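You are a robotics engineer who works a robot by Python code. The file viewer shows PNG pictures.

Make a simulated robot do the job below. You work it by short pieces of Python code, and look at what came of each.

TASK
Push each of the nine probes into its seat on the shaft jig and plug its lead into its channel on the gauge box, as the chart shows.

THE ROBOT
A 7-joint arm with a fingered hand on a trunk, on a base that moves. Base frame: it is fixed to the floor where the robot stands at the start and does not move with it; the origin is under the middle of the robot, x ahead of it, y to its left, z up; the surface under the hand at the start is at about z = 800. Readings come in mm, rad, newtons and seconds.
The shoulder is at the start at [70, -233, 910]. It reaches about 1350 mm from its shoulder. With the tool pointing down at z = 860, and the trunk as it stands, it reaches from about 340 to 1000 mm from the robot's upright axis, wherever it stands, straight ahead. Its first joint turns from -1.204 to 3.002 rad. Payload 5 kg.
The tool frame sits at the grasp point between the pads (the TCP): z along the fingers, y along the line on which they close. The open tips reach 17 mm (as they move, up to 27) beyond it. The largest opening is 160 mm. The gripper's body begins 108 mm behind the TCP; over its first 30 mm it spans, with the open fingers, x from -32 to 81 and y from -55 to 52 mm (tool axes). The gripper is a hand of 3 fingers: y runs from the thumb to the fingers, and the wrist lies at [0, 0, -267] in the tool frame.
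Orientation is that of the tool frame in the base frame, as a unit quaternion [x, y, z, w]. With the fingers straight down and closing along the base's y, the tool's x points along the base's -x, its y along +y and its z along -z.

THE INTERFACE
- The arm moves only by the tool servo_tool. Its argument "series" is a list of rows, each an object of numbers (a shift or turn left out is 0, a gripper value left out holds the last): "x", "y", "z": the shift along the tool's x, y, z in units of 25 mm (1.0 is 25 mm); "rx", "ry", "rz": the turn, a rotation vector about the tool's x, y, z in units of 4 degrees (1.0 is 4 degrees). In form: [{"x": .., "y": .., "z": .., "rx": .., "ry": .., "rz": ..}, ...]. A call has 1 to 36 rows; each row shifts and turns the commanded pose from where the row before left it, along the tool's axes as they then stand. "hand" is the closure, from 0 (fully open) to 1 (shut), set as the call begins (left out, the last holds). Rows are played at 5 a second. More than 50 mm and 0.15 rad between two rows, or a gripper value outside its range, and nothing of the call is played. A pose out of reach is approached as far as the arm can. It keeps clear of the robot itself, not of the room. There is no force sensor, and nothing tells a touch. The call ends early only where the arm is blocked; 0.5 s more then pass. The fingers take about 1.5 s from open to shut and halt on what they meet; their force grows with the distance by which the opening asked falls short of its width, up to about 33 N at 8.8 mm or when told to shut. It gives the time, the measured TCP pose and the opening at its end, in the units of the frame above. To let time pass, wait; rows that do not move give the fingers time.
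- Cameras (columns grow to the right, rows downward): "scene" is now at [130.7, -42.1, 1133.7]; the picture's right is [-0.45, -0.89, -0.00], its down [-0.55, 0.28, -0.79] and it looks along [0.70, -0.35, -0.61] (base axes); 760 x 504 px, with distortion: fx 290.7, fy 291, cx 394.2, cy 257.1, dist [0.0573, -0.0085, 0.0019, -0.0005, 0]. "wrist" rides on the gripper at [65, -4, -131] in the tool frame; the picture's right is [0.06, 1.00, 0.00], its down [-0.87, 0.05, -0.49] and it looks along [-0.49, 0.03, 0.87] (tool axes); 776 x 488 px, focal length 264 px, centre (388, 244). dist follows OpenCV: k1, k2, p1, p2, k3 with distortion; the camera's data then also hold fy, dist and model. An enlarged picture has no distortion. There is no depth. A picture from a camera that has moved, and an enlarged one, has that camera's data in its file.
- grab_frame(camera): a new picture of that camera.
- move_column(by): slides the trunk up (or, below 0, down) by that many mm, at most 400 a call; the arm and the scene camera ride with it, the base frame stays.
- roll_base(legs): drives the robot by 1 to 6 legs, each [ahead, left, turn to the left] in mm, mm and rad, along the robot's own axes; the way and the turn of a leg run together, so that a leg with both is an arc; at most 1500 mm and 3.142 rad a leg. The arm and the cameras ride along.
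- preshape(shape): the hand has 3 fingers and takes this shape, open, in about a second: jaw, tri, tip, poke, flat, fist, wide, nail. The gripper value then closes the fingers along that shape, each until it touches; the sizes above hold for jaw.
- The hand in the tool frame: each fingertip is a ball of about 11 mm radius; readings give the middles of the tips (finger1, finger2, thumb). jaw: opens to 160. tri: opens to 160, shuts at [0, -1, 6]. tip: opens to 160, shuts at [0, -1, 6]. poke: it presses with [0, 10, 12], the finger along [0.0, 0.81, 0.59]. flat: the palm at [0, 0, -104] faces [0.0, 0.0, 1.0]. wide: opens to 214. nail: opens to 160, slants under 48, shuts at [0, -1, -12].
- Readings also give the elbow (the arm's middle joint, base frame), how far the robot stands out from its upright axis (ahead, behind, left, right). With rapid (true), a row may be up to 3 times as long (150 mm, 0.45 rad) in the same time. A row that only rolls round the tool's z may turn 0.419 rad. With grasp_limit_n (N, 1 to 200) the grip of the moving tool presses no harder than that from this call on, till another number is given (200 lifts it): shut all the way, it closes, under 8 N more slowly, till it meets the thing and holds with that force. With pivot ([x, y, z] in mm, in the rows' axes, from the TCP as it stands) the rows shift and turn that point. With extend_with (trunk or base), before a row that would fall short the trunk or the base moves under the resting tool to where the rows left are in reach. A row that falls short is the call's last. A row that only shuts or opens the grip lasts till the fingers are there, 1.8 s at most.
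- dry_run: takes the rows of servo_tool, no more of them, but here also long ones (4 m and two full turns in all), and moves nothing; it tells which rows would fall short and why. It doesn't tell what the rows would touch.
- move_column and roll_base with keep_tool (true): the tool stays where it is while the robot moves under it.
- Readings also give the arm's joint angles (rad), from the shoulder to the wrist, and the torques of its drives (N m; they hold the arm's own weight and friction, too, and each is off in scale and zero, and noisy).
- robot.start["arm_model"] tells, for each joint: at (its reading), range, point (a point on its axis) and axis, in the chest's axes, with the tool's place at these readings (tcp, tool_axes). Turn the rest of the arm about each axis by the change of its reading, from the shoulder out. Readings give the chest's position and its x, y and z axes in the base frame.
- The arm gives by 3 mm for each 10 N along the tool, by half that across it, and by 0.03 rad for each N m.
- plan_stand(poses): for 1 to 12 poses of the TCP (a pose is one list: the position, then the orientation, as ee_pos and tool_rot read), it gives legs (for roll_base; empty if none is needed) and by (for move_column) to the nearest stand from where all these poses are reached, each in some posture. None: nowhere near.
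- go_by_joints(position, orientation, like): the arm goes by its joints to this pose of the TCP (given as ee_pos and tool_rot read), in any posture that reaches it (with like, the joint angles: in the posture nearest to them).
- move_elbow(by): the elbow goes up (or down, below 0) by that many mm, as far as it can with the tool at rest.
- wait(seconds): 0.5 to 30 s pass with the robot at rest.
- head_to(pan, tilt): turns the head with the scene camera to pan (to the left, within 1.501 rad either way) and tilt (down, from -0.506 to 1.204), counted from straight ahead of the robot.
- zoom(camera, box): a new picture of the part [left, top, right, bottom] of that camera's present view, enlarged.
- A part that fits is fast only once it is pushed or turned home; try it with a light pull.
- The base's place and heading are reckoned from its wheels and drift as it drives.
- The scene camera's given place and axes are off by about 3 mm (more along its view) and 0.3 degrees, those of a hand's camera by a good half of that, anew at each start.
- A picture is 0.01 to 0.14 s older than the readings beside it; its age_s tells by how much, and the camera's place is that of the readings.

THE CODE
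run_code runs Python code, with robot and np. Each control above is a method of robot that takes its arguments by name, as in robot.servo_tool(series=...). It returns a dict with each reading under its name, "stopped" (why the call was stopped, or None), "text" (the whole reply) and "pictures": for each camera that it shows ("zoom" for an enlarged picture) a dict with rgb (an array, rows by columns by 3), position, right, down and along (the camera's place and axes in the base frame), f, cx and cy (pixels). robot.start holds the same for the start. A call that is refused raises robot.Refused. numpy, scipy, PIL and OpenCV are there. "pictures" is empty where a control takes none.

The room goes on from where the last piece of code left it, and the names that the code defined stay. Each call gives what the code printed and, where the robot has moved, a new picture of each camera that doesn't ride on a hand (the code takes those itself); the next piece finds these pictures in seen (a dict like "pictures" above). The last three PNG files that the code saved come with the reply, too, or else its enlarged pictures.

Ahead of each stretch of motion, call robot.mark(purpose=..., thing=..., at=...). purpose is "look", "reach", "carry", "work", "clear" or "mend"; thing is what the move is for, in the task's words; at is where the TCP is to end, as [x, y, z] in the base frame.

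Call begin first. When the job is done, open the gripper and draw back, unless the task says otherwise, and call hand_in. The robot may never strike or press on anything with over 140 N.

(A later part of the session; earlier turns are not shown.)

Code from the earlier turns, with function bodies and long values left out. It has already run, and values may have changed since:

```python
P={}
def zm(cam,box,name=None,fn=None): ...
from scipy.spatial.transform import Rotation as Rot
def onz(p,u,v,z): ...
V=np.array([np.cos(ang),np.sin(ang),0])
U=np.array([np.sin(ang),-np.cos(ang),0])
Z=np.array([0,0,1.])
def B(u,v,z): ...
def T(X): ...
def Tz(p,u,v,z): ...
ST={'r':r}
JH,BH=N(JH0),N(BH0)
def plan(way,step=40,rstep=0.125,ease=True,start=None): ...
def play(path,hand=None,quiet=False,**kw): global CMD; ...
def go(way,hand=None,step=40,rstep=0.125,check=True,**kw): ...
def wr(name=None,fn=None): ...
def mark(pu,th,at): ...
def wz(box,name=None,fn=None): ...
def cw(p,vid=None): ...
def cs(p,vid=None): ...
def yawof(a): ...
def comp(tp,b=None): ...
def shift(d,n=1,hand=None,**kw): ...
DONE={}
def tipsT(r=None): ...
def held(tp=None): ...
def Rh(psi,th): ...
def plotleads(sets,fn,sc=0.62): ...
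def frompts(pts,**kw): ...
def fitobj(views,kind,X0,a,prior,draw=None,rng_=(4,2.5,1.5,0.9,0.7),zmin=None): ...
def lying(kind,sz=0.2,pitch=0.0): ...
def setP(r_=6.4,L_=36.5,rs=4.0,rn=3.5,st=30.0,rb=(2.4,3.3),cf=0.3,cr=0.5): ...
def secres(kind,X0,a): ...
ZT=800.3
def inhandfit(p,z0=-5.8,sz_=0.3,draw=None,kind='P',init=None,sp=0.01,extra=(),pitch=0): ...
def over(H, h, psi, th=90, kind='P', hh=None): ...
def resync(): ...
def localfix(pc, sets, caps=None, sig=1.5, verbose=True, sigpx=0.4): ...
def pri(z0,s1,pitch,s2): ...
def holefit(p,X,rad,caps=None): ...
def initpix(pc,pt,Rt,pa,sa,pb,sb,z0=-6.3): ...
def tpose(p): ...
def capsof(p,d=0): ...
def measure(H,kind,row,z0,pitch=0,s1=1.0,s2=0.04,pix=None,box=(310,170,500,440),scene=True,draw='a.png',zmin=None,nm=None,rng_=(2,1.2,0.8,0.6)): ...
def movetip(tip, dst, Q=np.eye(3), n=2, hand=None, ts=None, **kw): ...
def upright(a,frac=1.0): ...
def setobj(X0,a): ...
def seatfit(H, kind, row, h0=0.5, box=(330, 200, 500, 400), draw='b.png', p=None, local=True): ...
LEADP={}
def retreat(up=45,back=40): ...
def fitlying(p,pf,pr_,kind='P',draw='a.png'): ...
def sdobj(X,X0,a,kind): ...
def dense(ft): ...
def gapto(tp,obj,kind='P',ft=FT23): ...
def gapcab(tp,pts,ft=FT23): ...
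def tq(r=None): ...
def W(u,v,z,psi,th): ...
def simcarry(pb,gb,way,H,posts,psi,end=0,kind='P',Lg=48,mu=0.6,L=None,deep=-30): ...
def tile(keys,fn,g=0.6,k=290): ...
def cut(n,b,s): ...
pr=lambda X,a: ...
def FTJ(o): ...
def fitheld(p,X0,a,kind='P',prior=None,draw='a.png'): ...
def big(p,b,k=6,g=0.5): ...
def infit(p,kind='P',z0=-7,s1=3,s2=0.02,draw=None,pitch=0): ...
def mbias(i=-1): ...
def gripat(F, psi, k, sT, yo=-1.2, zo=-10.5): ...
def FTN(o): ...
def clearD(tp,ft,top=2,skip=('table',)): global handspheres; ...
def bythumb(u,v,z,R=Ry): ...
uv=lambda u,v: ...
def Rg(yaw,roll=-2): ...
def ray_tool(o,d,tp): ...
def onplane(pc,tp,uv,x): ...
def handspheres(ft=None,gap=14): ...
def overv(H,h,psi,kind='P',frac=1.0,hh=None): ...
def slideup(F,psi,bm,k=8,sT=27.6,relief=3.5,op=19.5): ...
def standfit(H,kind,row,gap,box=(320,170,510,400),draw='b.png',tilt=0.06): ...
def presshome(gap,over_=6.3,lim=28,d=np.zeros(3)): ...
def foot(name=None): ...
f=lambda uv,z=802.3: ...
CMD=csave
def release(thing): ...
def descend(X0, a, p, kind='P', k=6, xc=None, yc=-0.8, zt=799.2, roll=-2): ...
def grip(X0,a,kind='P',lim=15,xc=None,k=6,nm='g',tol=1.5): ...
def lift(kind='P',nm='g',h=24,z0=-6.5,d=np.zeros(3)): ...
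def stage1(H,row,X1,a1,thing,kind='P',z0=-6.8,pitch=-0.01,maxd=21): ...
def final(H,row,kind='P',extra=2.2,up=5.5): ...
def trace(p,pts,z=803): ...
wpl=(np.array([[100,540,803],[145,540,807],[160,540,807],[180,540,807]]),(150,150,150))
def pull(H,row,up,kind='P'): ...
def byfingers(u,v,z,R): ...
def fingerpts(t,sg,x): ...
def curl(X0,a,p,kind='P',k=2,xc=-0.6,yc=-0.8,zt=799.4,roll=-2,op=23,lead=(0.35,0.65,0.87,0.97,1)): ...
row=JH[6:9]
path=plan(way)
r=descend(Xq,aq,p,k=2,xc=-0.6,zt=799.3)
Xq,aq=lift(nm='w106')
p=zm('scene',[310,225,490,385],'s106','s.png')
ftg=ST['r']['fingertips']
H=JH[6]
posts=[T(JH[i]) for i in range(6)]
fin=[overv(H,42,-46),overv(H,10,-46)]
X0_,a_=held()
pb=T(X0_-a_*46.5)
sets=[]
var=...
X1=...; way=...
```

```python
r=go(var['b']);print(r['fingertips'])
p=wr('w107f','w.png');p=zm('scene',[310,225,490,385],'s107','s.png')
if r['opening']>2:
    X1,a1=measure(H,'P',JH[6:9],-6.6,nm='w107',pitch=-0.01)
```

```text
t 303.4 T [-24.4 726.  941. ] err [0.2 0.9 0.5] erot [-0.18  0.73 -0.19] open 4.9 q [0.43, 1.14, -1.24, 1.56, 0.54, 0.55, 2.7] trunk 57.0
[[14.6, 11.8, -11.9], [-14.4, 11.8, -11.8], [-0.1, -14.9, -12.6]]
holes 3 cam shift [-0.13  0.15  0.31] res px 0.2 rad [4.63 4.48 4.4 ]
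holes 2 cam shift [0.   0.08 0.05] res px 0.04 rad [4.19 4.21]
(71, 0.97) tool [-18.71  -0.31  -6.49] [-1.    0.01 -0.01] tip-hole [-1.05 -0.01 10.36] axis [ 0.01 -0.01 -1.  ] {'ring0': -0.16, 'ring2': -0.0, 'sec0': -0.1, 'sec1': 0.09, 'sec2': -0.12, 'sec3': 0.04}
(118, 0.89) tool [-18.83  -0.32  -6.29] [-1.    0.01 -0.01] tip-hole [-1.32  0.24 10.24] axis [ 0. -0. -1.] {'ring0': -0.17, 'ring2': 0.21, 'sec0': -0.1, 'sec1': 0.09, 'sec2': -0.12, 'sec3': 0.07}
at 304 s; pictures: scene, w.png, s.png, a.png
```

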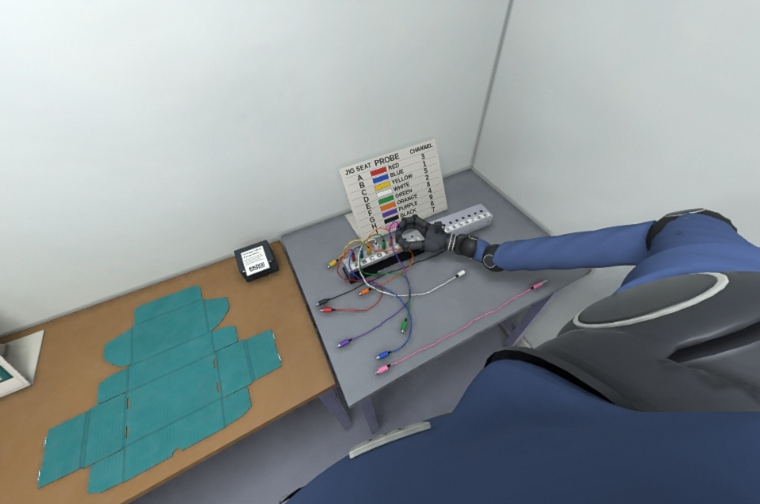

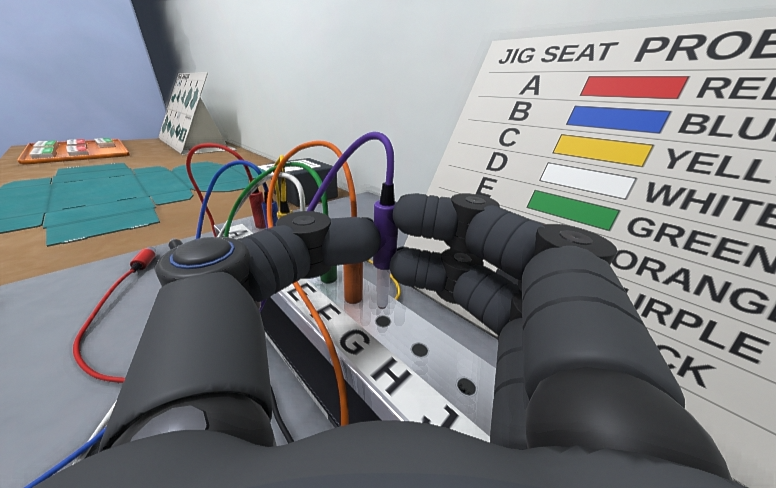

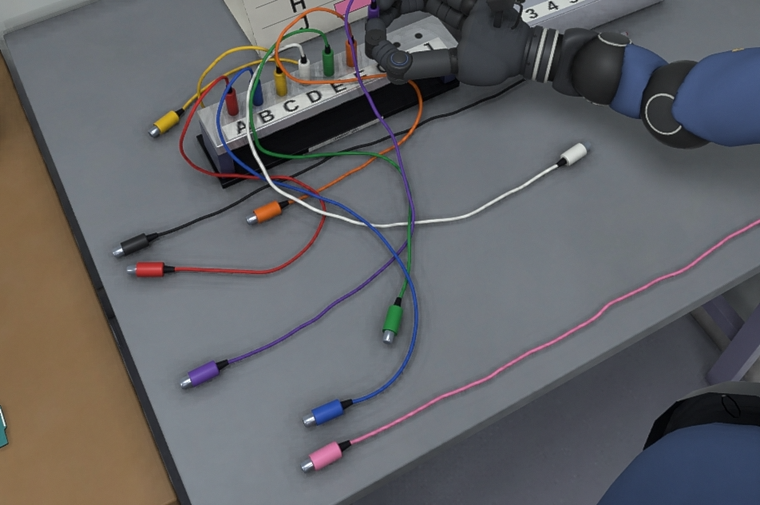

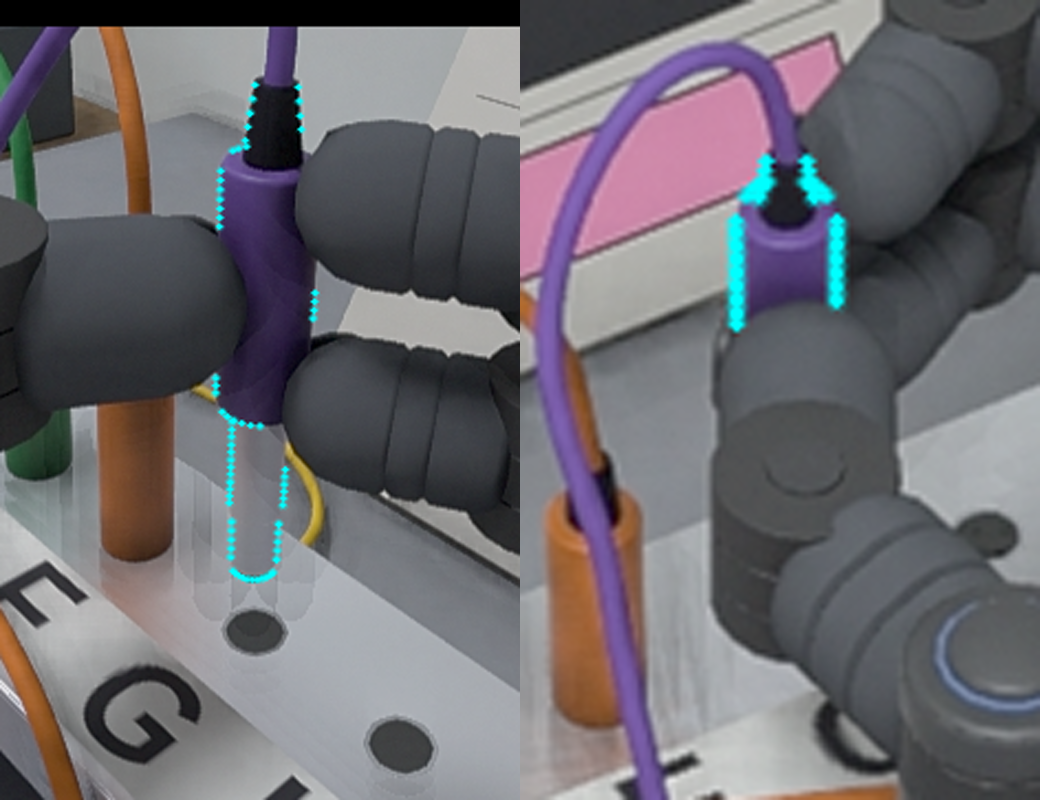

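```python
row=JH[7:9]
X1,bm=stage1(H,row,X1,a1,'push purple probe into seat G',z0=-6.0,pitch=-0.01)
assert X1[2]-H[2]<18.5
r=slideup(H+Z*(X1[2]-H[2]),-46,bm,sT=27.8)
X1,a1=standfit(H,'P',row,X1[2]-H[2])
```

```text
t 304.4 T [-22.3 726.9 932.7] err [0.8 2.2 0.1] erot [-0.26  0.48 -0.1 ] open 4.9 q [0.44, 1.14, -1.27, 1.55, 0.56, 0.55, 2.7] trunk 57.0
holes 2 cam shift [-0.5  -1.39 -0.92] res px 0.1 rad [4.5  4.31]
holes 2 cam shift [-0.11 -0.   -0.1 ] res px 0.15 rad [4.01 4.05]
(72, 0.99) tool [-18.97  -0.34  -5.72] [-1.    0.01  0.01] tip-hole [-0.29  1.73  2.1 ] axis [-0.01  0.01 -1.  ] {'ring0': 0.04, 'ring2': -0.04, 'sec0': -0.09, 'sec1': -0.22, 'sec2': -0.02, 'sec3': 0.09}
(118, 0.92) tool [-18.62  -0.34  -6.11] [-1.    0.01  0.01] tip-hole [0.01 1.42 2.45] axis [-0.    0.01 -1.  ] {'ring0': 0.17, 'ring2': -0.09, 'sec0': -0.11, 'sec1': -0.23, 'sec2': -0.03, 'sec3': 0.06}
depth 20.5 [19.97 35.09 14.96  5.51  3.38  0.89 -0.27]
t 306.1 T [-23.1 723.7 910.5] err [-0.   0.4  2.4] erot [-0.1   0.38 -0.11] open 3.4 q [0.42, 1.11, -1.26, 1.51, 0.57, 0.57, 2.7] trunk 57.0
[17.21 33.51 11.19  4.06  1.8   0.63 -0.28] [[14.6, 11.8, -11.9], [-15.0, 13.3, -12.3], [-0.3, -14.2, -13.1]]
holes 2 cam shift [ 0.01 -0.55  0.44] res px 0.12 rad [4.46 4.43]
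gap [-0.03 -0.02 13.55] [ 0.  0. -1.] (34, 0.94) {'ring0': -0.01, 'sec0': -0.08, 'sec1': -0.07}
slide [-2.8  3.9 12.2] [(5.4, 'F', 'thtip'), (18.3, 'jig', 'f2tip')]
t 307.3 T [-26.4 728.5 921. ] err [-0.6  1.3  0.7] erot [ 0.26  0.37 -0.43] open 18.5 q [0.44, 1.12, -1.28, 1.52, 0.57, 0.56, 2.55] trunk 57.0
holes 2 cam shift [-1.78  0.1   1.08] res px 0.14 rad [4.25 4.24]
gap [-0.28 -0.04 13.75] axis [ 0.02 -0.   -1.  ] (147, 0.86) in tool at x=0 [  0.   -0.8 -10. ] sT 28.3 [-0.99 -0.13 -0.01]
at 307 s; pictures: scene, a.png, b.png
```

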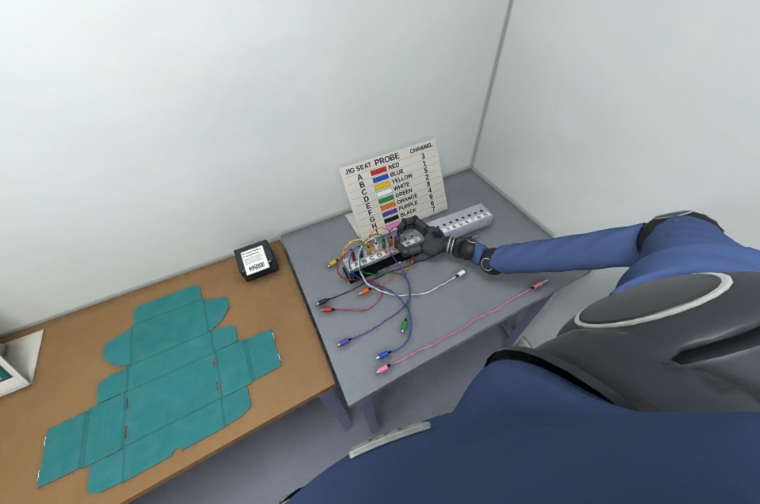

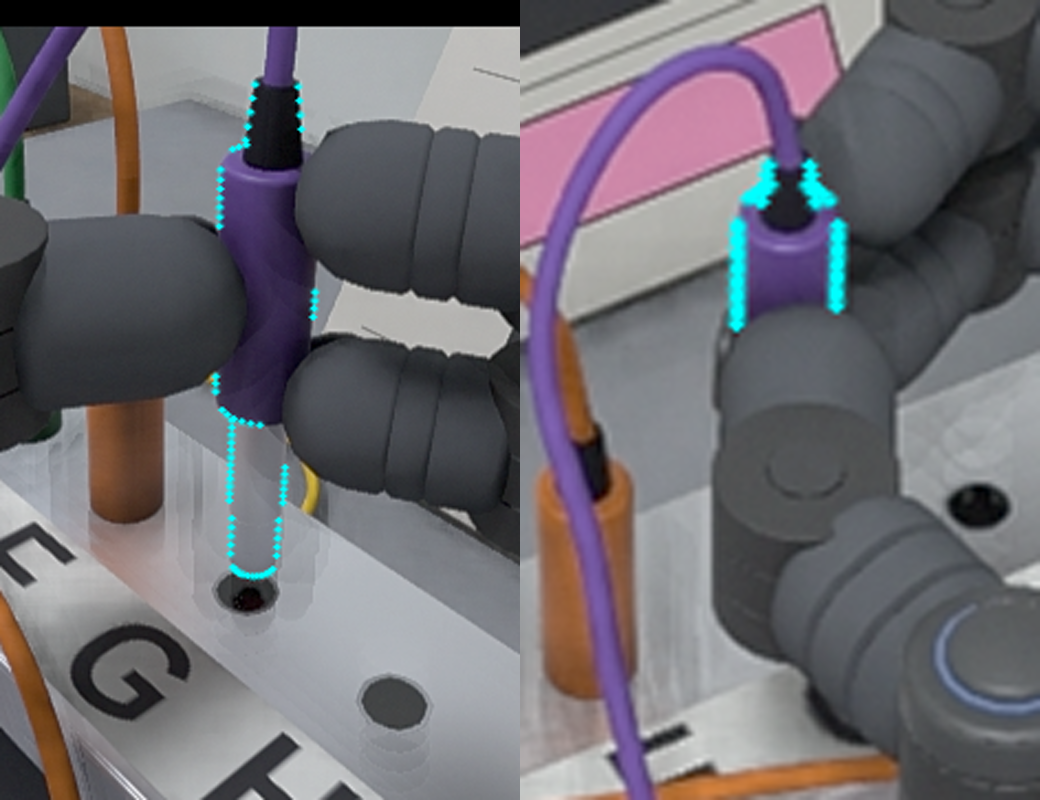

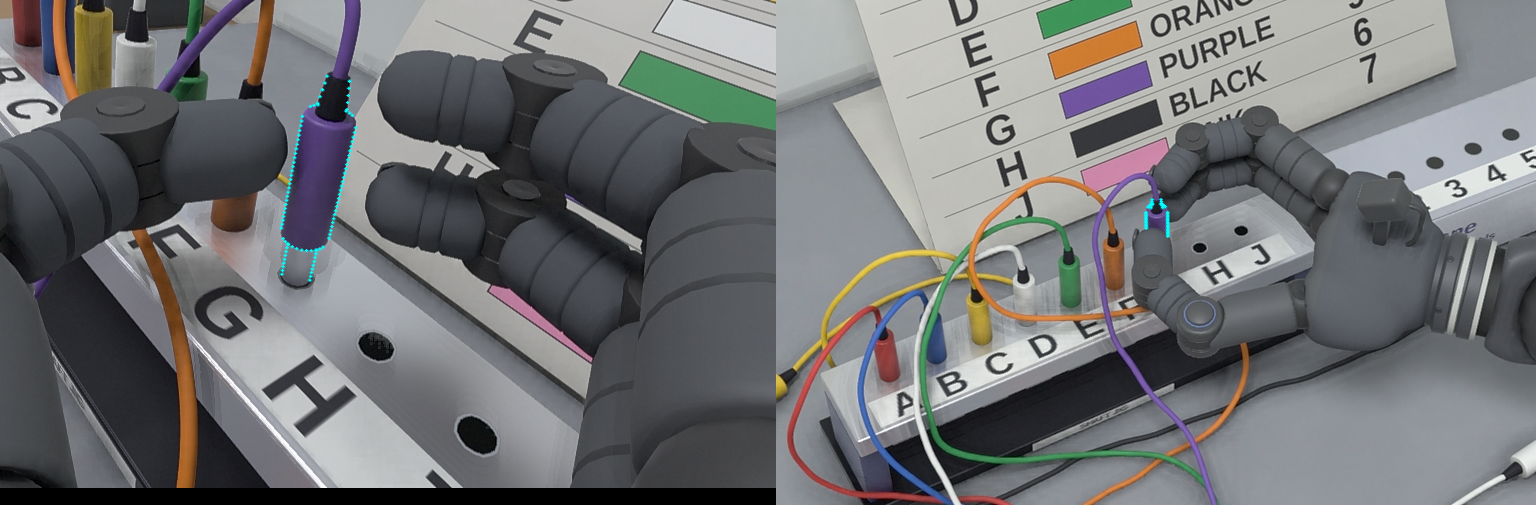

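```python
print(tq());r=presshome(13.75,over_=7.5,lim=200)
X1,a1=seatfit(H,'P',row,h0=0.0,box=(330,200,500,400));foot('w108b')
```

```text
[20.24 34.67 14.88  4.48  3.41  1.04 -0.27]
t 310.0 T [-28.1 728.7 904.4] err [-2.3  1.5  5.3] erot [ 0.31  0.59 -0.41] open 4.3 q [0.43, 1.09, -1.28, 1.48, 0.57, 0.58, 2.55] trunk 57.0
[11.16 32.46  4.24 -2.47 -1.86 -1.59 -0.36] [[14.5, 11.7, -11.4], [-15.8, 11.4, -11.9], [0.0, -15.2, -13.5]]
holes 2 cam shift [-0.84 -0.28  0.37] res px 0.13 rad [4.27 4.43]
gap [ 0.    0.01 -0.23] [ 0.  0. -1.] (41, 0.98) {'ring0': 0.02, 'sec0': -0.13}
at 310 s; pictures: scene, b.png, a.png
```

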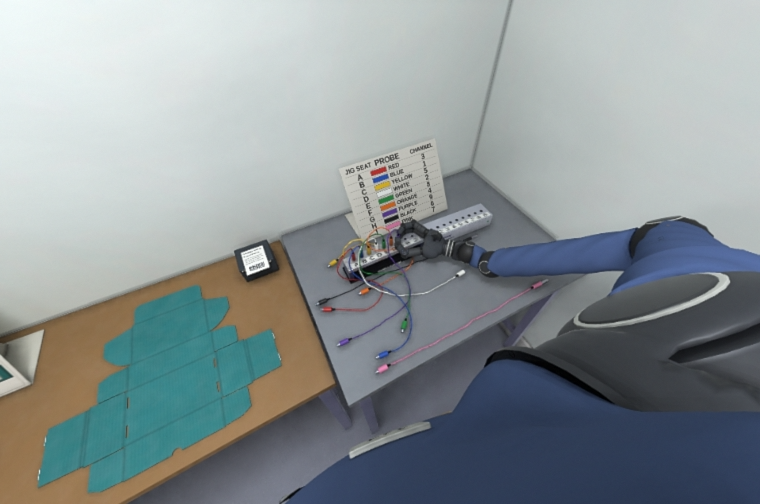

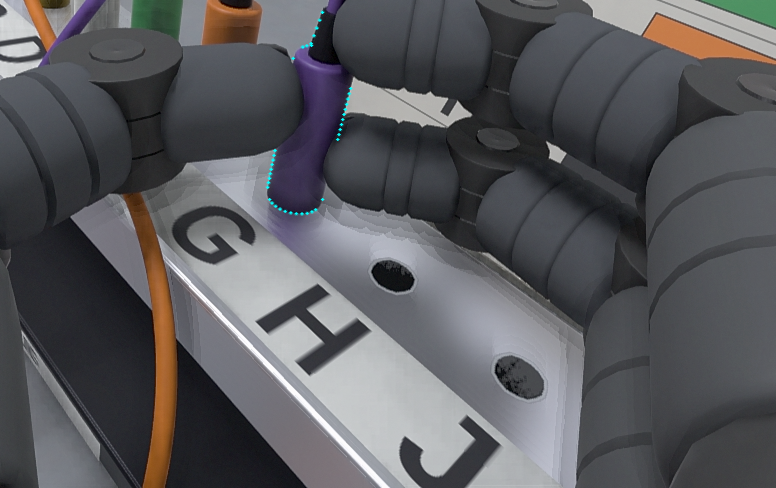

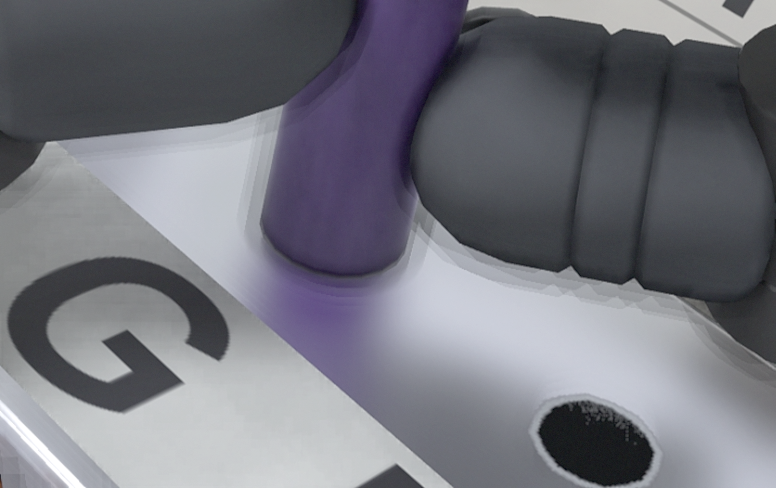

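```python
X1=pull(H,row,6.8);assert X1[2]-H[2]<0.3;DONE['G']=(H.copy(),'P')
s=cs(P['s99'],'s2');s,ds=localfix(s,[(BH,5.5)],None,sig=3)
A=onz(s,185,362,806.8);Bk=onz(s,100,395,806.8);a=(A-Bk)/np.linalg.norm(A-Bk)
Xk,ak,q=fitobj([(s,None)],'P',(A+Bk)/2+a*18.25,a,lying('P'),'a.png');print(T(Xk),T(Xk-ak*18.25),yawof(ak),q)
print('box foot',[Tz(s,*uv,ZT).round(1).tolist() for uv in[(0,364),(190,291),(380,217)]],'top edge',[Tz(s,*uv,860.4).round(1).tolist() for uv in[(0,273),(200,197),(414,115)]])
p=P['w2'];print(p.get('r',{}).get('opening'))
pw=cw(P['w2']);tp=tpose(P['w2']);print('full open: f1k1',onplane(pw,tp,(1355-776,207),25.7),'f1k2',onplane(pw,tp,(1395-776,248),27),'thk2',onplane(pw,tp,(953-776,260),14.5),'thk1',onplane(pw,tp,(975-776,210),12))
```

```text
t 310.9 T [-26.  729.5 905.2] err [-0.1  2.3 -0.7] erot [ 0.07  0.54 -0.68] open 3.6 q [0.44, 1.1, -1.3, 1.49, 0.59, 0.57, 2.56] trunk 57.0
[20.33 34.43 14.03  2.6   3.05  0.08 -0.39]
holes 2 cam shift [-0.85 -0.61  0.3 ] res px 0.22 rad [4.25 4.43]
gap [ 0.05  0.05 -0.29] [-0. -0. -1.] (41, 1.0) {'ring0': 0.02, 'sec0': -0.13}
holes 5 cam shift [ 0.11  0.39 -0.23] res px 0.12 rad [5.62 5.62 5.63 5.63 5.62]
[281.03 645.46 806.76] [262.78 645.65 806.75] -0.597088028438623 (127, 0.68)
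box foot [[226.1, 681.9, 800.3], [311.6, 676.8, 800.3], [400.8, 671.9, 800.3]] top edge [[211.7, 678.2, 860.4], [298.1, 673.5, 860.4], [394.7, 668.5, 860.4]]
None
full open: f1k1 [ 25.7  84.5 -19.5] f1k2 [ 27.   71.1 -59.2] thk2 [ 14.5 -67.2 -59.5] thk1 [ 12.  -88.3 -14.8]
at 311 s; pictures: scene, a.png
```

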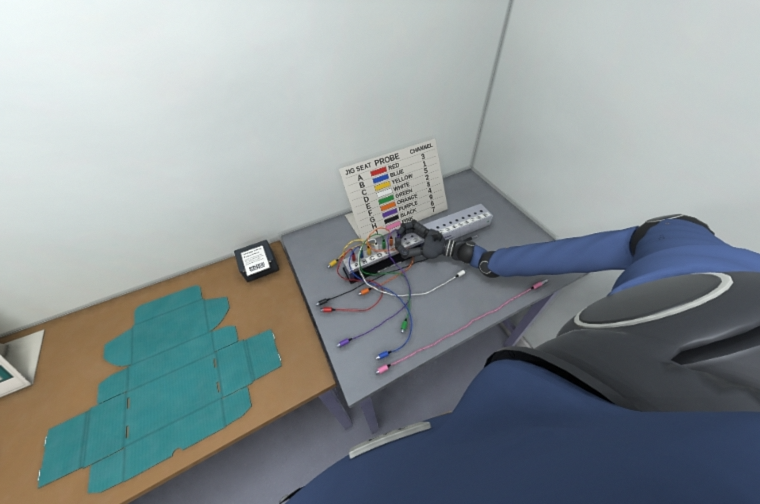

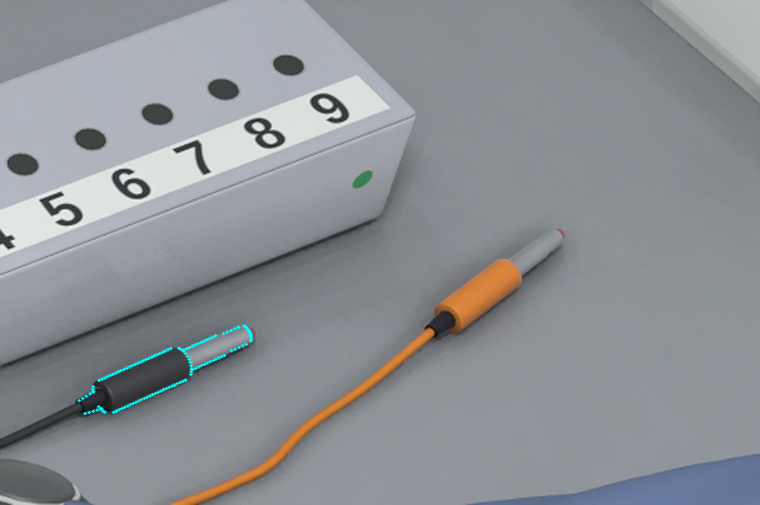

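```python
r=shift(Z*2.2,1);print(tq());X1,a1=seatfit(H,'P',row,h0=0.0,draw=None);assert X1[2]-H[2]<0.3
def fingerpts(t,sg,x):
    y=abs(t[1])
    if t[2]<-8:
        if sg>0: d=np.array([x,y+25-(y-6)*0.06,t[2]-6-(y-6)*0.2]);m=np.array([x,57+(y-6)*0.6,-51-(y-6)*0.35])
        else: d=np.array([x,-(y+23.3-(y-9)*0.18),t[2]-6-(y-9)*0.33]);m=np.array([x,-(59+(y-9)*0.61),-51.7-(y-9)*0.35])
    else:
        k=np.clip((t[2]+3)/9,0,1);d=np.array([x,sg*((63+(y-49)*0.535 if sg>0 else 56+(y-51)*0.8)+7*(1-k)),t[2]-22-2*k]);m=np.array([x,sg*(71+3*(1-k)),-62+4.5*k])
    return d,m,np.array([x,sg*35,-110])
FO=np.array([0,79,6.3]);Ck=T(Xk-ak*18.25);R=Rh(-2.5,0)
for z_ in(870,840,813.5): tp=byfingers(Ck[0],658.5,z_,R);print(clearD(tp,FTJ(136),top=1),gapto(tp,(Xk,ak),ft=FTJ(136)))
r=release('purple probe')
hov=byfingers(Ck[0]+1,651,850,R)
way=[W(55,645,958,-40,70),W(160,590,945,-18,30),(hov[0]+Z*50-U*25-V*3,Rh(-4,4)),hov]
path=plan(way);print(len(path),min(clearD(tp,FTJ(136))[0] for tp in path))
mark('reach','black probe',byfingers(Ck[0],658.5,813.5,R)[0])
r=go(way,hand=1-136/160);print(r['fingertips'],tipsT(),tq())
pw=wr('w109','w.png');p=wz((400,130,630,330),'w109z')
Xk,ak=fitheld(p,Xk,ak,draw='a.png');print(T(Xk-ak*18.25),yawof(ak))
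```

```text
t 312.1 T [-26.4 727.7 907.4] err [-0.5  0.5 -0.7] erot [ 0.06  0.54 -0.53] open 3.4 q [0.44, 1.1, -1.3, 1.49, 0.58, 0.57, 2.56] trunk 57.0
[26.71 33.44 20.18  8.41  5.73  1.99 -0.27]
holes 2 cam shift [ 0.21  0.24 -0.02] res px 0.1 rad [4.28 4.44]
gap [-0.05 -0.04 -0.08] [ 0.01  0.01 -1.  ] (44, 0.95) {'ring0': 0.03, 'sec0': -0.15}
[(6.8, 'box', 'f2tip')] (47.3, 'f2tip')
[(3.3, 'box', 'f2d')] (18.3, 'f2tip')
[(3.0, 'box', 'f2k1')] (-3.2, 'f2tip')
t 314.2 T [  1.7 699.  926.8] err [-0.4  0.5 -1.3] erot [ 0.11  0.47 -0.61] open 23.5 q [0.4, 1.17, -1.28, 1.55, 0.61, 0.58, 2.57] trunk 57.0
17 (11.3, 'box', 'f2tip')
t 318.1 T [259.5 570.9 854.4] err [-0.9 -1.2 -1.9] erot [-0.17  0.55 -0.35] open 137.2 q [0.92, 1.31, -1.34, 1.58, -1.17, -0.16, 1.83] trunk 57.0
[[14.5, 79.9, 7.2], [-14.6, 79.3, 7.3], [-0.4, -79.8, 5.6]] [[248.9, 651.4, 847.1], [277.9, 649.4, 846.7], [255.9, 491.2, 849.1]] [22.84 26.93 16.41  0.4   0.12  0.26 -0.25]
centre in tool [-0.73 75.93 46.46] [-1.    0.03 -0.01] tcp [258.9 571.4 853.5] (128, 0.85) {'ring0': -0.03, 'ring1': 0.05, 'ring2': 0.05, 'sec0': -0.23, 'sec1': -0.09, 'sec2': -0.02, 'sec3': 0.01}
[262.73 647.03 806.72] -1.1243520643368317
at 318 s; pictures: scene, w.png, a.png
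```

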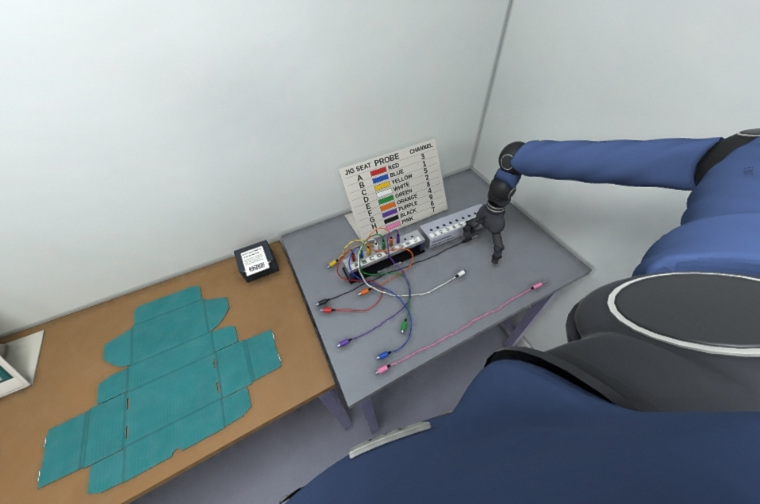

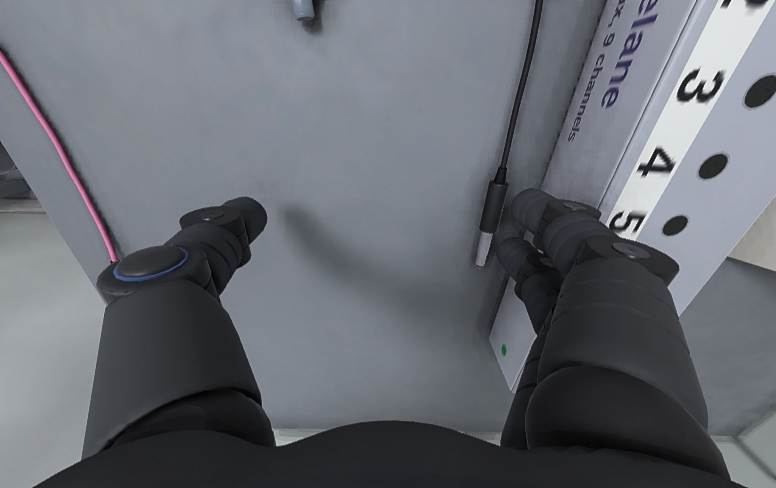

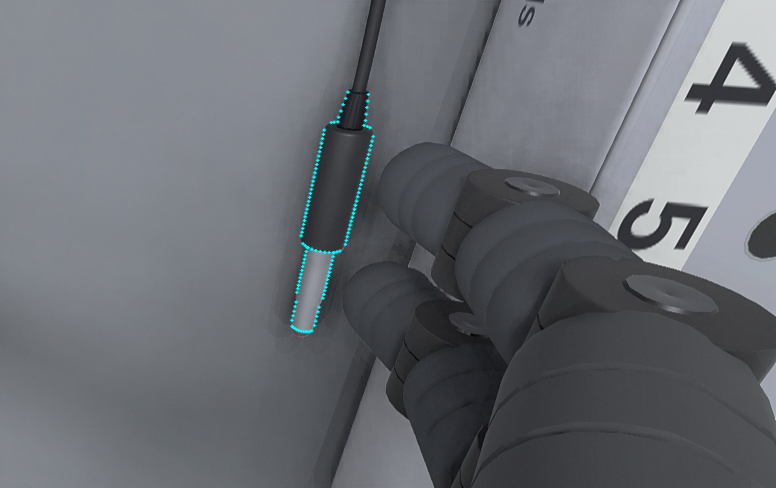

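```python
pc=cw(p);tp=tpose(p);pt,Rt=tp;pwc=cw(pw)
tl=lambda X:(Rt.T@(X-pt)).round(1).tolist()
print('k1',onplane(pc,tp,(531,187),25.7),'k2',onplane(pc,tp,(670,293),27))
print('top edge',[tl(onz(pc,*uv,858.5)) for uv in[(680,2),(640,93),(597,190)]],'foot',[tl(onz(pc,*uv,ZT+3)) for uv in[(499,2),(452,143),(385,345),(335,480)]])
print('holes',[(Tz(pwc,*uv,860.4)-T(BH[i])).round(1).tolist() for i,uv in((2,(761,91)),(3,(714,166)),(4,(675,225)))])
```

```text
k1 [ 25.7  82.1 -19.4] k2 [ 27.   74.  -60.2]
top edge [[56.8, 105.7, -4.9], [40.7, 106.3, -5.1], [20.9, 106.9, -5.2]] foot [[50.7, 106.9, 50.2], [13.4, 107.5, 49.9], [-56.9, 108.7, 49.2], [-120.5, 107.7, 48.6]]
holes [[-0.5, -0.0, 0.0], [-0.6, 0.7, 0.0], [-0.8, 0.3, 0.0]]
at 318 s; pictures: none, as the robot has not moved
```

```python
FO=np.array([0,79.6,7.2]);bm=(pt-CMD[0],Rt@CMD[1].T);Ck=T(Xk-ak*18.25);y0=-2.7
way=[byfingers(Ck[0],Ck[1]+11.5,836,Rh(y0,0)),byfingers(Ck[0],Ck[1]+12.3,819,Rh(y0,0)),byfingers(Ck[0],Ck[1]+8,814.5,Rh(y0,0)),byfingers(Ck[0]-1,Ck[1]-15,814.2,Rh(-7,0)),byfingers(Ck[0]-5,Ck[1]-48,814.2,Rh(-15,0))]
print([clearD(w,FTJ(137),top=1) for w in way])
mark('work','black probe, away from the box',way[-1][0])
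path=plan([comp(w,bm) for w in way[:2]],step=9,ease=False);path+=[comp(way[2],bm)];path+=plan([comp(w,bm) for w in way[3:]],step=10,ease=False,start=path[-1])
r=play(path);print(r['fingertips'],tipsT(),tq())
p=wz((400,130,630,330),'w110z','w.png');pt,Rt=tpose(p);C=pt+Rt@np.array([-1,64,0]);C[2]=806.75;a0=-Rt[:,0]*[1,1,0]
Xk,ak=fitheld(p,C+a0*18.25,a0,draw='a.png');print(T(Xk-ak*18.25),yawof(ak))
```

```text
[[(3.4, 'box', 'f1k1')], [(2.5, 'box', 'f1k1')], [(6.8, 'box', 'f1k1')], [(28.7, 'box', 'f1k1')], [(59.8, 'box', 'f1k1')]]
t 320.8 T [236.2 523.  821.3] err [-2.4  0.2 -2.9] erot [ 0.36  0.5  -0.13] open 137.2 q [0.85, 1.35, -1.38, 1.69, -1.06, -0.21, 2.09] trunk 57.0
[[14.5, 79.9, 7.2], [-14.6, 79.3, 7.3], [-0.4, -79.8, 5.6]] [[242.7, 604.0, 814.9], [270.7, 596.0, 814.8], [216.0, 445.9, 814.9]] [20.59 29.33 16.12  0.72 -0.04  0.3  -0.26]
centre in tool [-2.22 64.91 15.64] [-1.   -0.01 -0.  ] tcp [235.8 522.1 821.8] (116, 0.89) {'ring0': 0.06, 'ring1': -0.11, 'ring2': 0.05, 'sec0': -0.2, 'sec1': -0.02, 'sec2': -0.0, 'sec3': 0.03}
[254.67 584.37 806.73] -15.174758958091681
at 321 s; pictures: scene, w.png, a.png
```

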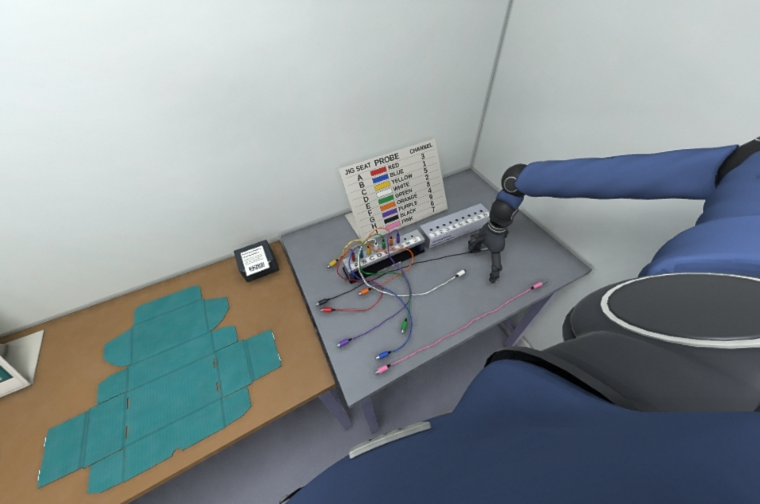

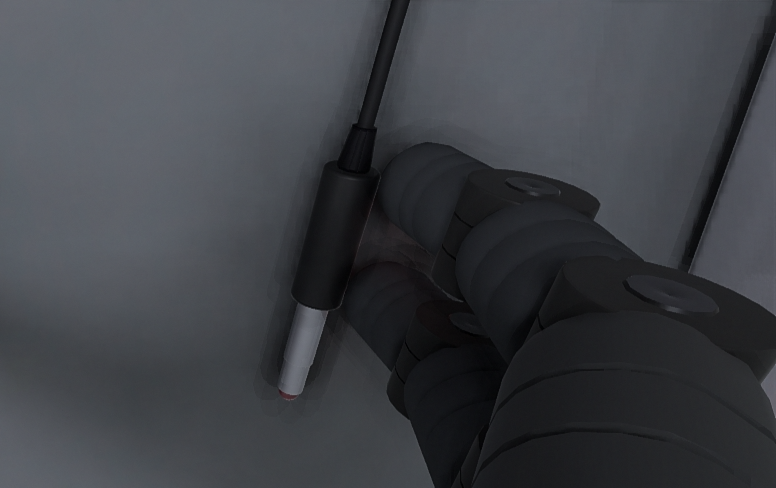

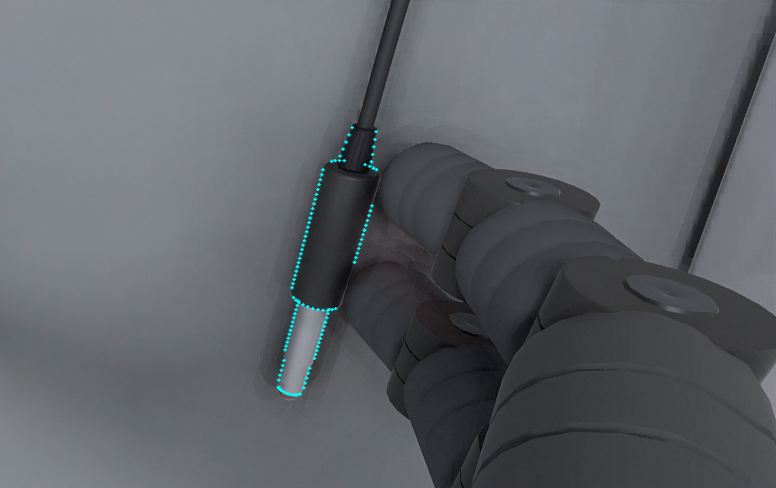

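```python
C=Xk-ak*18.25;C[2]=800;R=Rg(yawof(ak)+1);print(clearD((C,R),FTN(23)))
mark('reach','black probe',C)
bm=(pt-CMD[0],Rt@CMD[1].T);tc=comp((C+Z*30,R),bm);p0,R0=CMD;rv=Rot.from_matrix(tc[1]@R0.T).as_rotvec();d=tc[0]-p0
r=play([(p0+np.r_[d[:2]*u,z_],Rot.from_rotvec(rv*u).as_matrix()@R0) for u,z_ in((0.2,12),(0.42,14),(0.62,14),(0.8,13),(0.93,11),(1,d[2]),(1,d[2]))],hand=1-23/160);print(r['fingertips'])
p=wz((290,130,520,330),'w111z','w.png');Xk,ak=fitheld(p,Xk,ak,draw='a.png');print(T(Xk-ak*18.25),yawof(ak))
assert r['fingertips'][2][2]<-10 and r['fingertips'][0][2]<-9
r=descend(Xk,ak,p,k=1,xc=-0.6,zt=799.3);print(tq(),tipsT())
Xk,ak=grip(Xk,ak,nm='w112',xc=-0.6)
mark('carry','black probe to seat H',JH[7]+Z*18)
Xk,ak=lift(nm='w112')
p=zm('scene',[310,225,490,385],'s112','s.png')
```

```text
[(9.0, 'box', 'f1k2'), (132.0, 'jig', 'cam')]
t 322.7 T [255.4 585.3 830.9] err [-2.   0.2 -1.5] erot [ 0.03  0.26 -0.35] open 42.2 q [0.89, 1.28, -1.34, 1.56, -1.12, -0.2, 2.03] trunk 57.0
[[15.6, 24.2, -12.2], [-15.4, 25.5, -11.8], [0.0, -31.5, -13.1]]
centre in tool [ 1.09 -1.26 23.  ] [-1.   -0.02  0.01] tcp [255.5 583.9 829.7] (128, 0.96) {'ring0': 0.06, 'ring1': 0.23, 'ring2': -0.11, 'sec0': -0.04, 'sec1': -0.08, 'sec2': -0.02, 'sec3': -0.04}
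[254.48 583.54 806.68] -15.21531346695642
descend [ -1.4   0.6 -31. ] [0.4 0.3 0.1]
t 324.0 T [253.9 584.2 798.9] err [-2.1 -1.5 -2.5] erot [-0.1   0.48 -0.46] open 22.6 q [0.89, 1.26, -1.39, 1.53, -1.05, -0.19, 2.01] trunk 57.0
[24.49 28.68 16.9   0.73  0.17  0.14 -0.32] [[244.8, 608.7, 812.2], [274.1, 601.3, 811.9], [248.4, 561.0, 812.6]]
centre in tool [-0.2  -1.1  -7.91] [-1.   -0.01 -0.  ] tcp [252.6 585.5 798.8] (126, 0.9) {'ring0': 0.13, 'ring1': 0.37, 'ring2': -0.21, 'sec0': -0.09, 'sec1': -0.07, 'sec2': -0.01, 'sec3': 0.02}
t 325.4 T [253.9 583.8 798.6] err [-2.2 -1.9 -2.3] erot [-0.1   0.48 -0.36] open 7.1 q [0.89, 1.26, -1.39, 1.53, -1.05, -0.19, 2.01] trunk 57.0
[[15.0, 13.1, -12.9], [-14.9, 11.9, -11.3], [-0.2, -15.5, -13.9]] [24.37 29.27 16.37  0.71  0.15  0.08 -0.27]
centre in tool [-0.88 -1.13 -8.27] [-1.   -0.02 -0.  ] tcp [252.6 585.  798.5] (79, 0.9) {'ring0': 0.14, 'ring2': -0.13, 'sec0': -0.04, 'sec1': -0.02, 'sec2': 0.03, 'sec3': -0.02}
t 326.6 T [253.6 585.8 823.9] err [-2.5  0.1 -1. ] erot [-0.1   0.48 -0.36] open 6.4 q [0.9, 1.28, -1.37, 1.56, -1.09, -0.19, 2.03] trunk 57.0
[[14.6, 12.0, -11.8], [-14.9, 11.9, -11.3], [-0.2, -15.5, -13.9]] [23.78 27.28 16.46  0.03  0.01  0.28 -0.26]
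centre in tool [-1.87 -1.33 -6.54] [-1.   -0.01 -0.01] (75, 0.95) {'ring0': 0.11, 'ring2': 0.01, 'sec0': -0.16, 'sec1': 0.02, 'sec2': 0.07, 'sec3': 0.18} px [333.3 250.7]
at 327 s; pictures: scene, b.png, a.png, s.png
```

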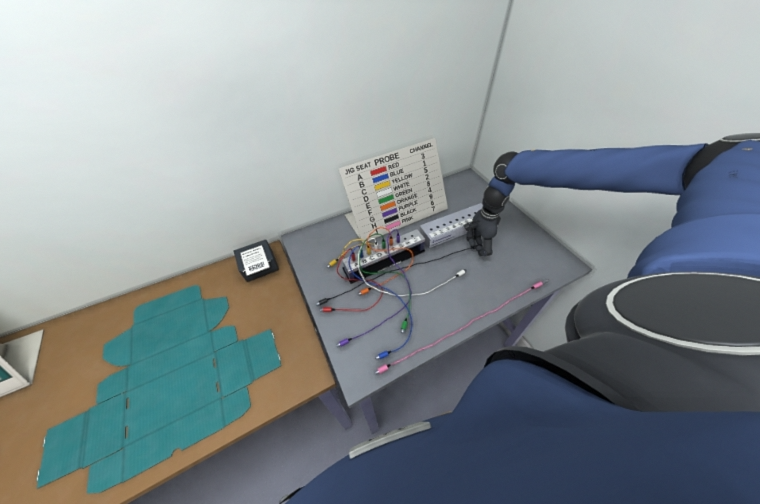

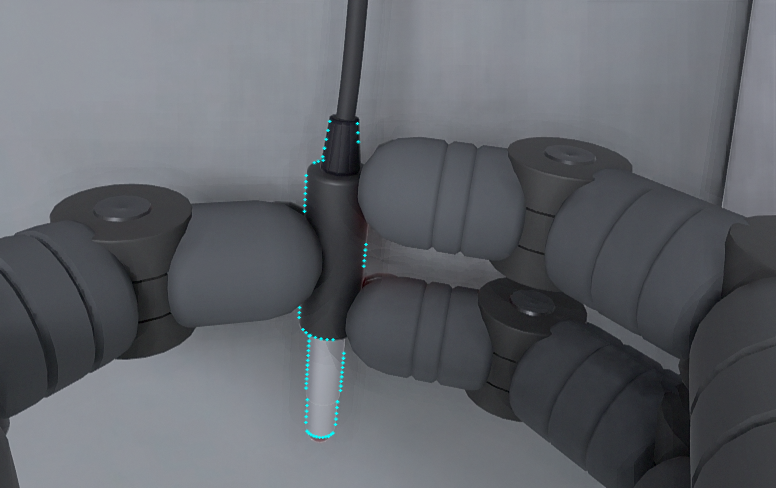

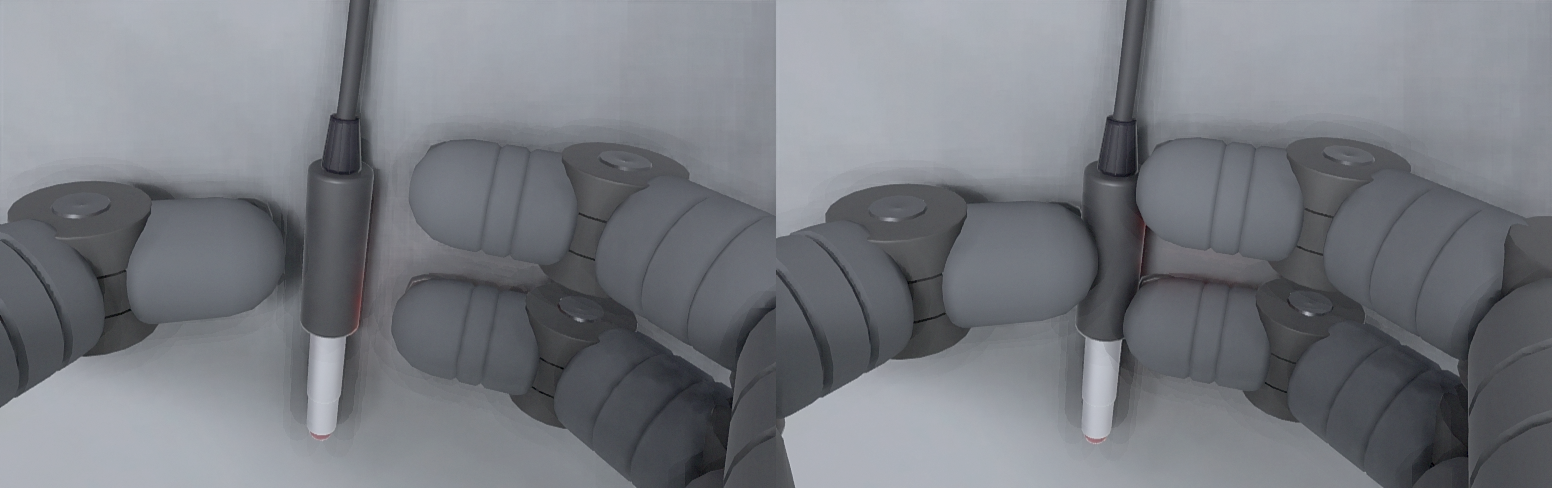

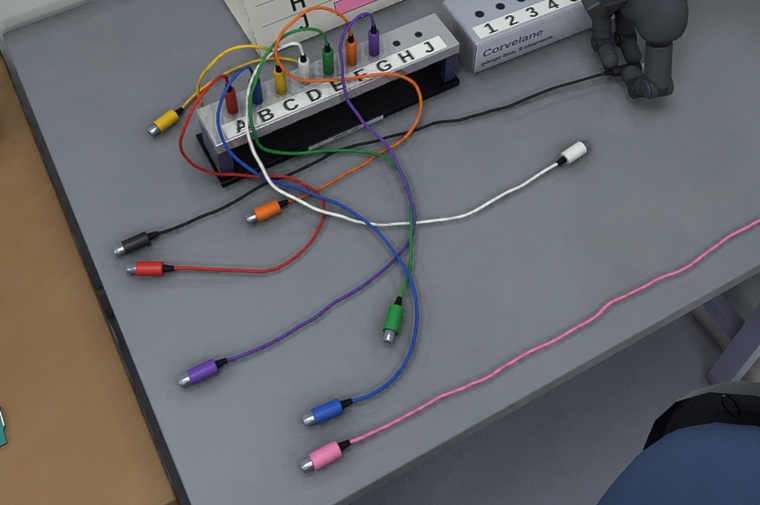

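```python
ftg=ST['r']['fingertips'];H=JH[7];posts=[T(JH[i]) for i in range(7)]
fin=[overv(H,40,-46),overv(H,10,-46)]
X0_,a_=held();pb=T(X0_-a_*46.5);sets=[]
s=cs(P['s112'],'s2');pts=trace(P['s112'],[(520,103),(470,118),(420,129),(340,150),(280,178),(220,209)]);gb=Tz(s,158,233,807)
var={'a':[W(215,585,895,-16,5),W(90,595,960,-22,25),W(5,625,985,-33,50),W(-15,680,980,-43,78)]+fin,
     'b':[W(215,585,895,-16,5),W(100,580,950,-22,25),W(10,590,970,-33,50),W(-25,660,980,-43,75)]+fin}
for k,way in var.items():
  for Lg in(48,60):
    LK=frompts([pb,pb+[-25,8,-12]]+list(pts)+[gb],Lg=Lg);LK.carry(0,'P',ST['h'],tuple(CMD),[tuple(CMD)],settle=12)
    L,X1=simcarry(None,None,way,H,posts,-46,L=LK);sets.append([wpl,(X1,(180,180,180)),(L.X,'black')]);print(L.X[-2].round())
  print(len(plan(way)),min(clearD(tp,ftg)[0] for tp in plan(way)))
plotleads(sets,'a.png')
```

```text
len 567.0
[-320.  661.  806.]
len 567.0
[-321.  661.  806.]
19 (17.6, 'G', 'thtip')
len 567.0
[-320.  661.  806.]
len 567.0
[-321.  661.  806.]
18 (17.6, 'G', 'thtip')
at 327 s; pictures: a.png
```

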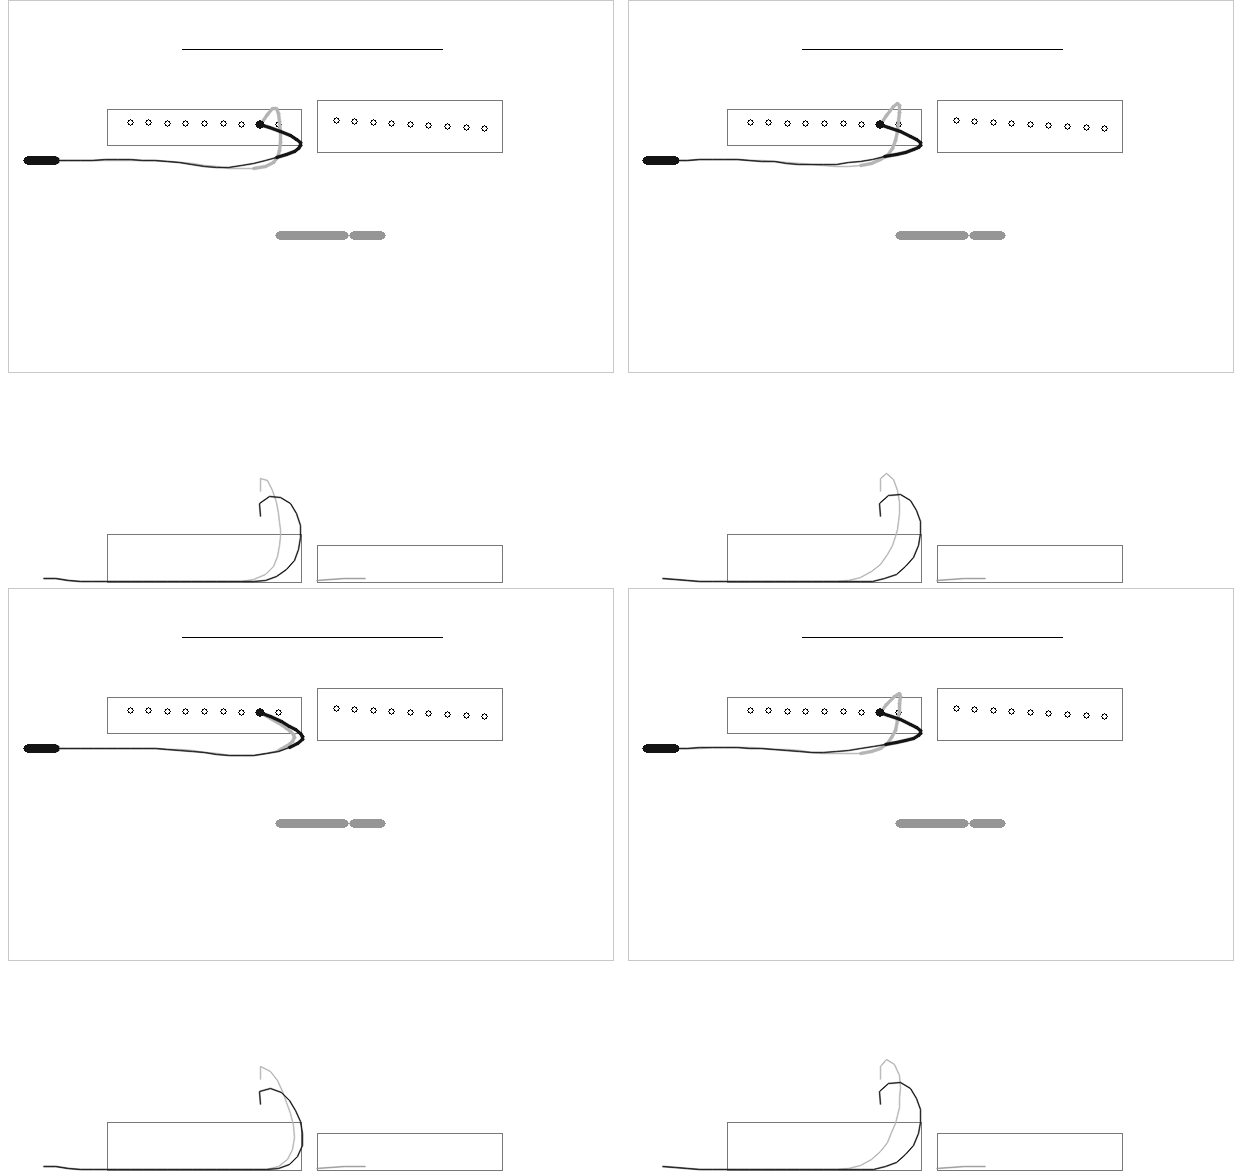

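```python
var={'a':[W(215,580,895,-16,3),W(90,540,950,-15,5),W(-30,540,975,-20,12),W(-60,630,990,-32,40),W(-25,690,985,-43,75)]+fin,
     'b':[W(215,585,895,-16,3),W(80,590,980,-15,5),W(-60,600,1020,-20,10),W(-80,660,1020,-32,35),W(-30,700,990,-43,75)]+fin,
     'c':[W(215,580,885,-16,3),W(110,510,910,-20,5),W(0,490,940,-25,15),W(-30,590,975,-34,45),W(-20,680,985,-43,78)]+fin}
sets=[]
for k,way in var.items():
  for Lg in(48,60):
    LK=frompts([pb,pb+[-25,8,-12]]+list(pts)+[gb],Lg=Lg,mu=0.9);LK.carry(0,'P',ST['h'],tuple(CMD),[tuple(CMD)],settle=12)
    L,X1=simcarry(None,None,way,H,posts,-46,L=LK);sets.append([wpl,(X1,(180,180,180)),(L.X,'black')]);print(L.X[-2].round())
  print(len(plan(way)),min(clearD(tp,ftg)[0] for tp in plan(way)))
plotleads(sets,'a.png',sc=0.55)
```

```text
len 567.0
[-320.  661.  806.]
len 567.0
[-321.  661.  806.]
23 (17.6, 'G', 'thtip')
len 567.0
[-320.  661.  806.]
len 567.0
[-322.  661.  806.]
25 (17.6, 'G', 'thtip')
len 567.0
[-320.  661.  806.]
len 567.0
[-321.  661.  806.]
22 (17.6, 'G', 'thtip')
at 327 s; pictures: a.png
```

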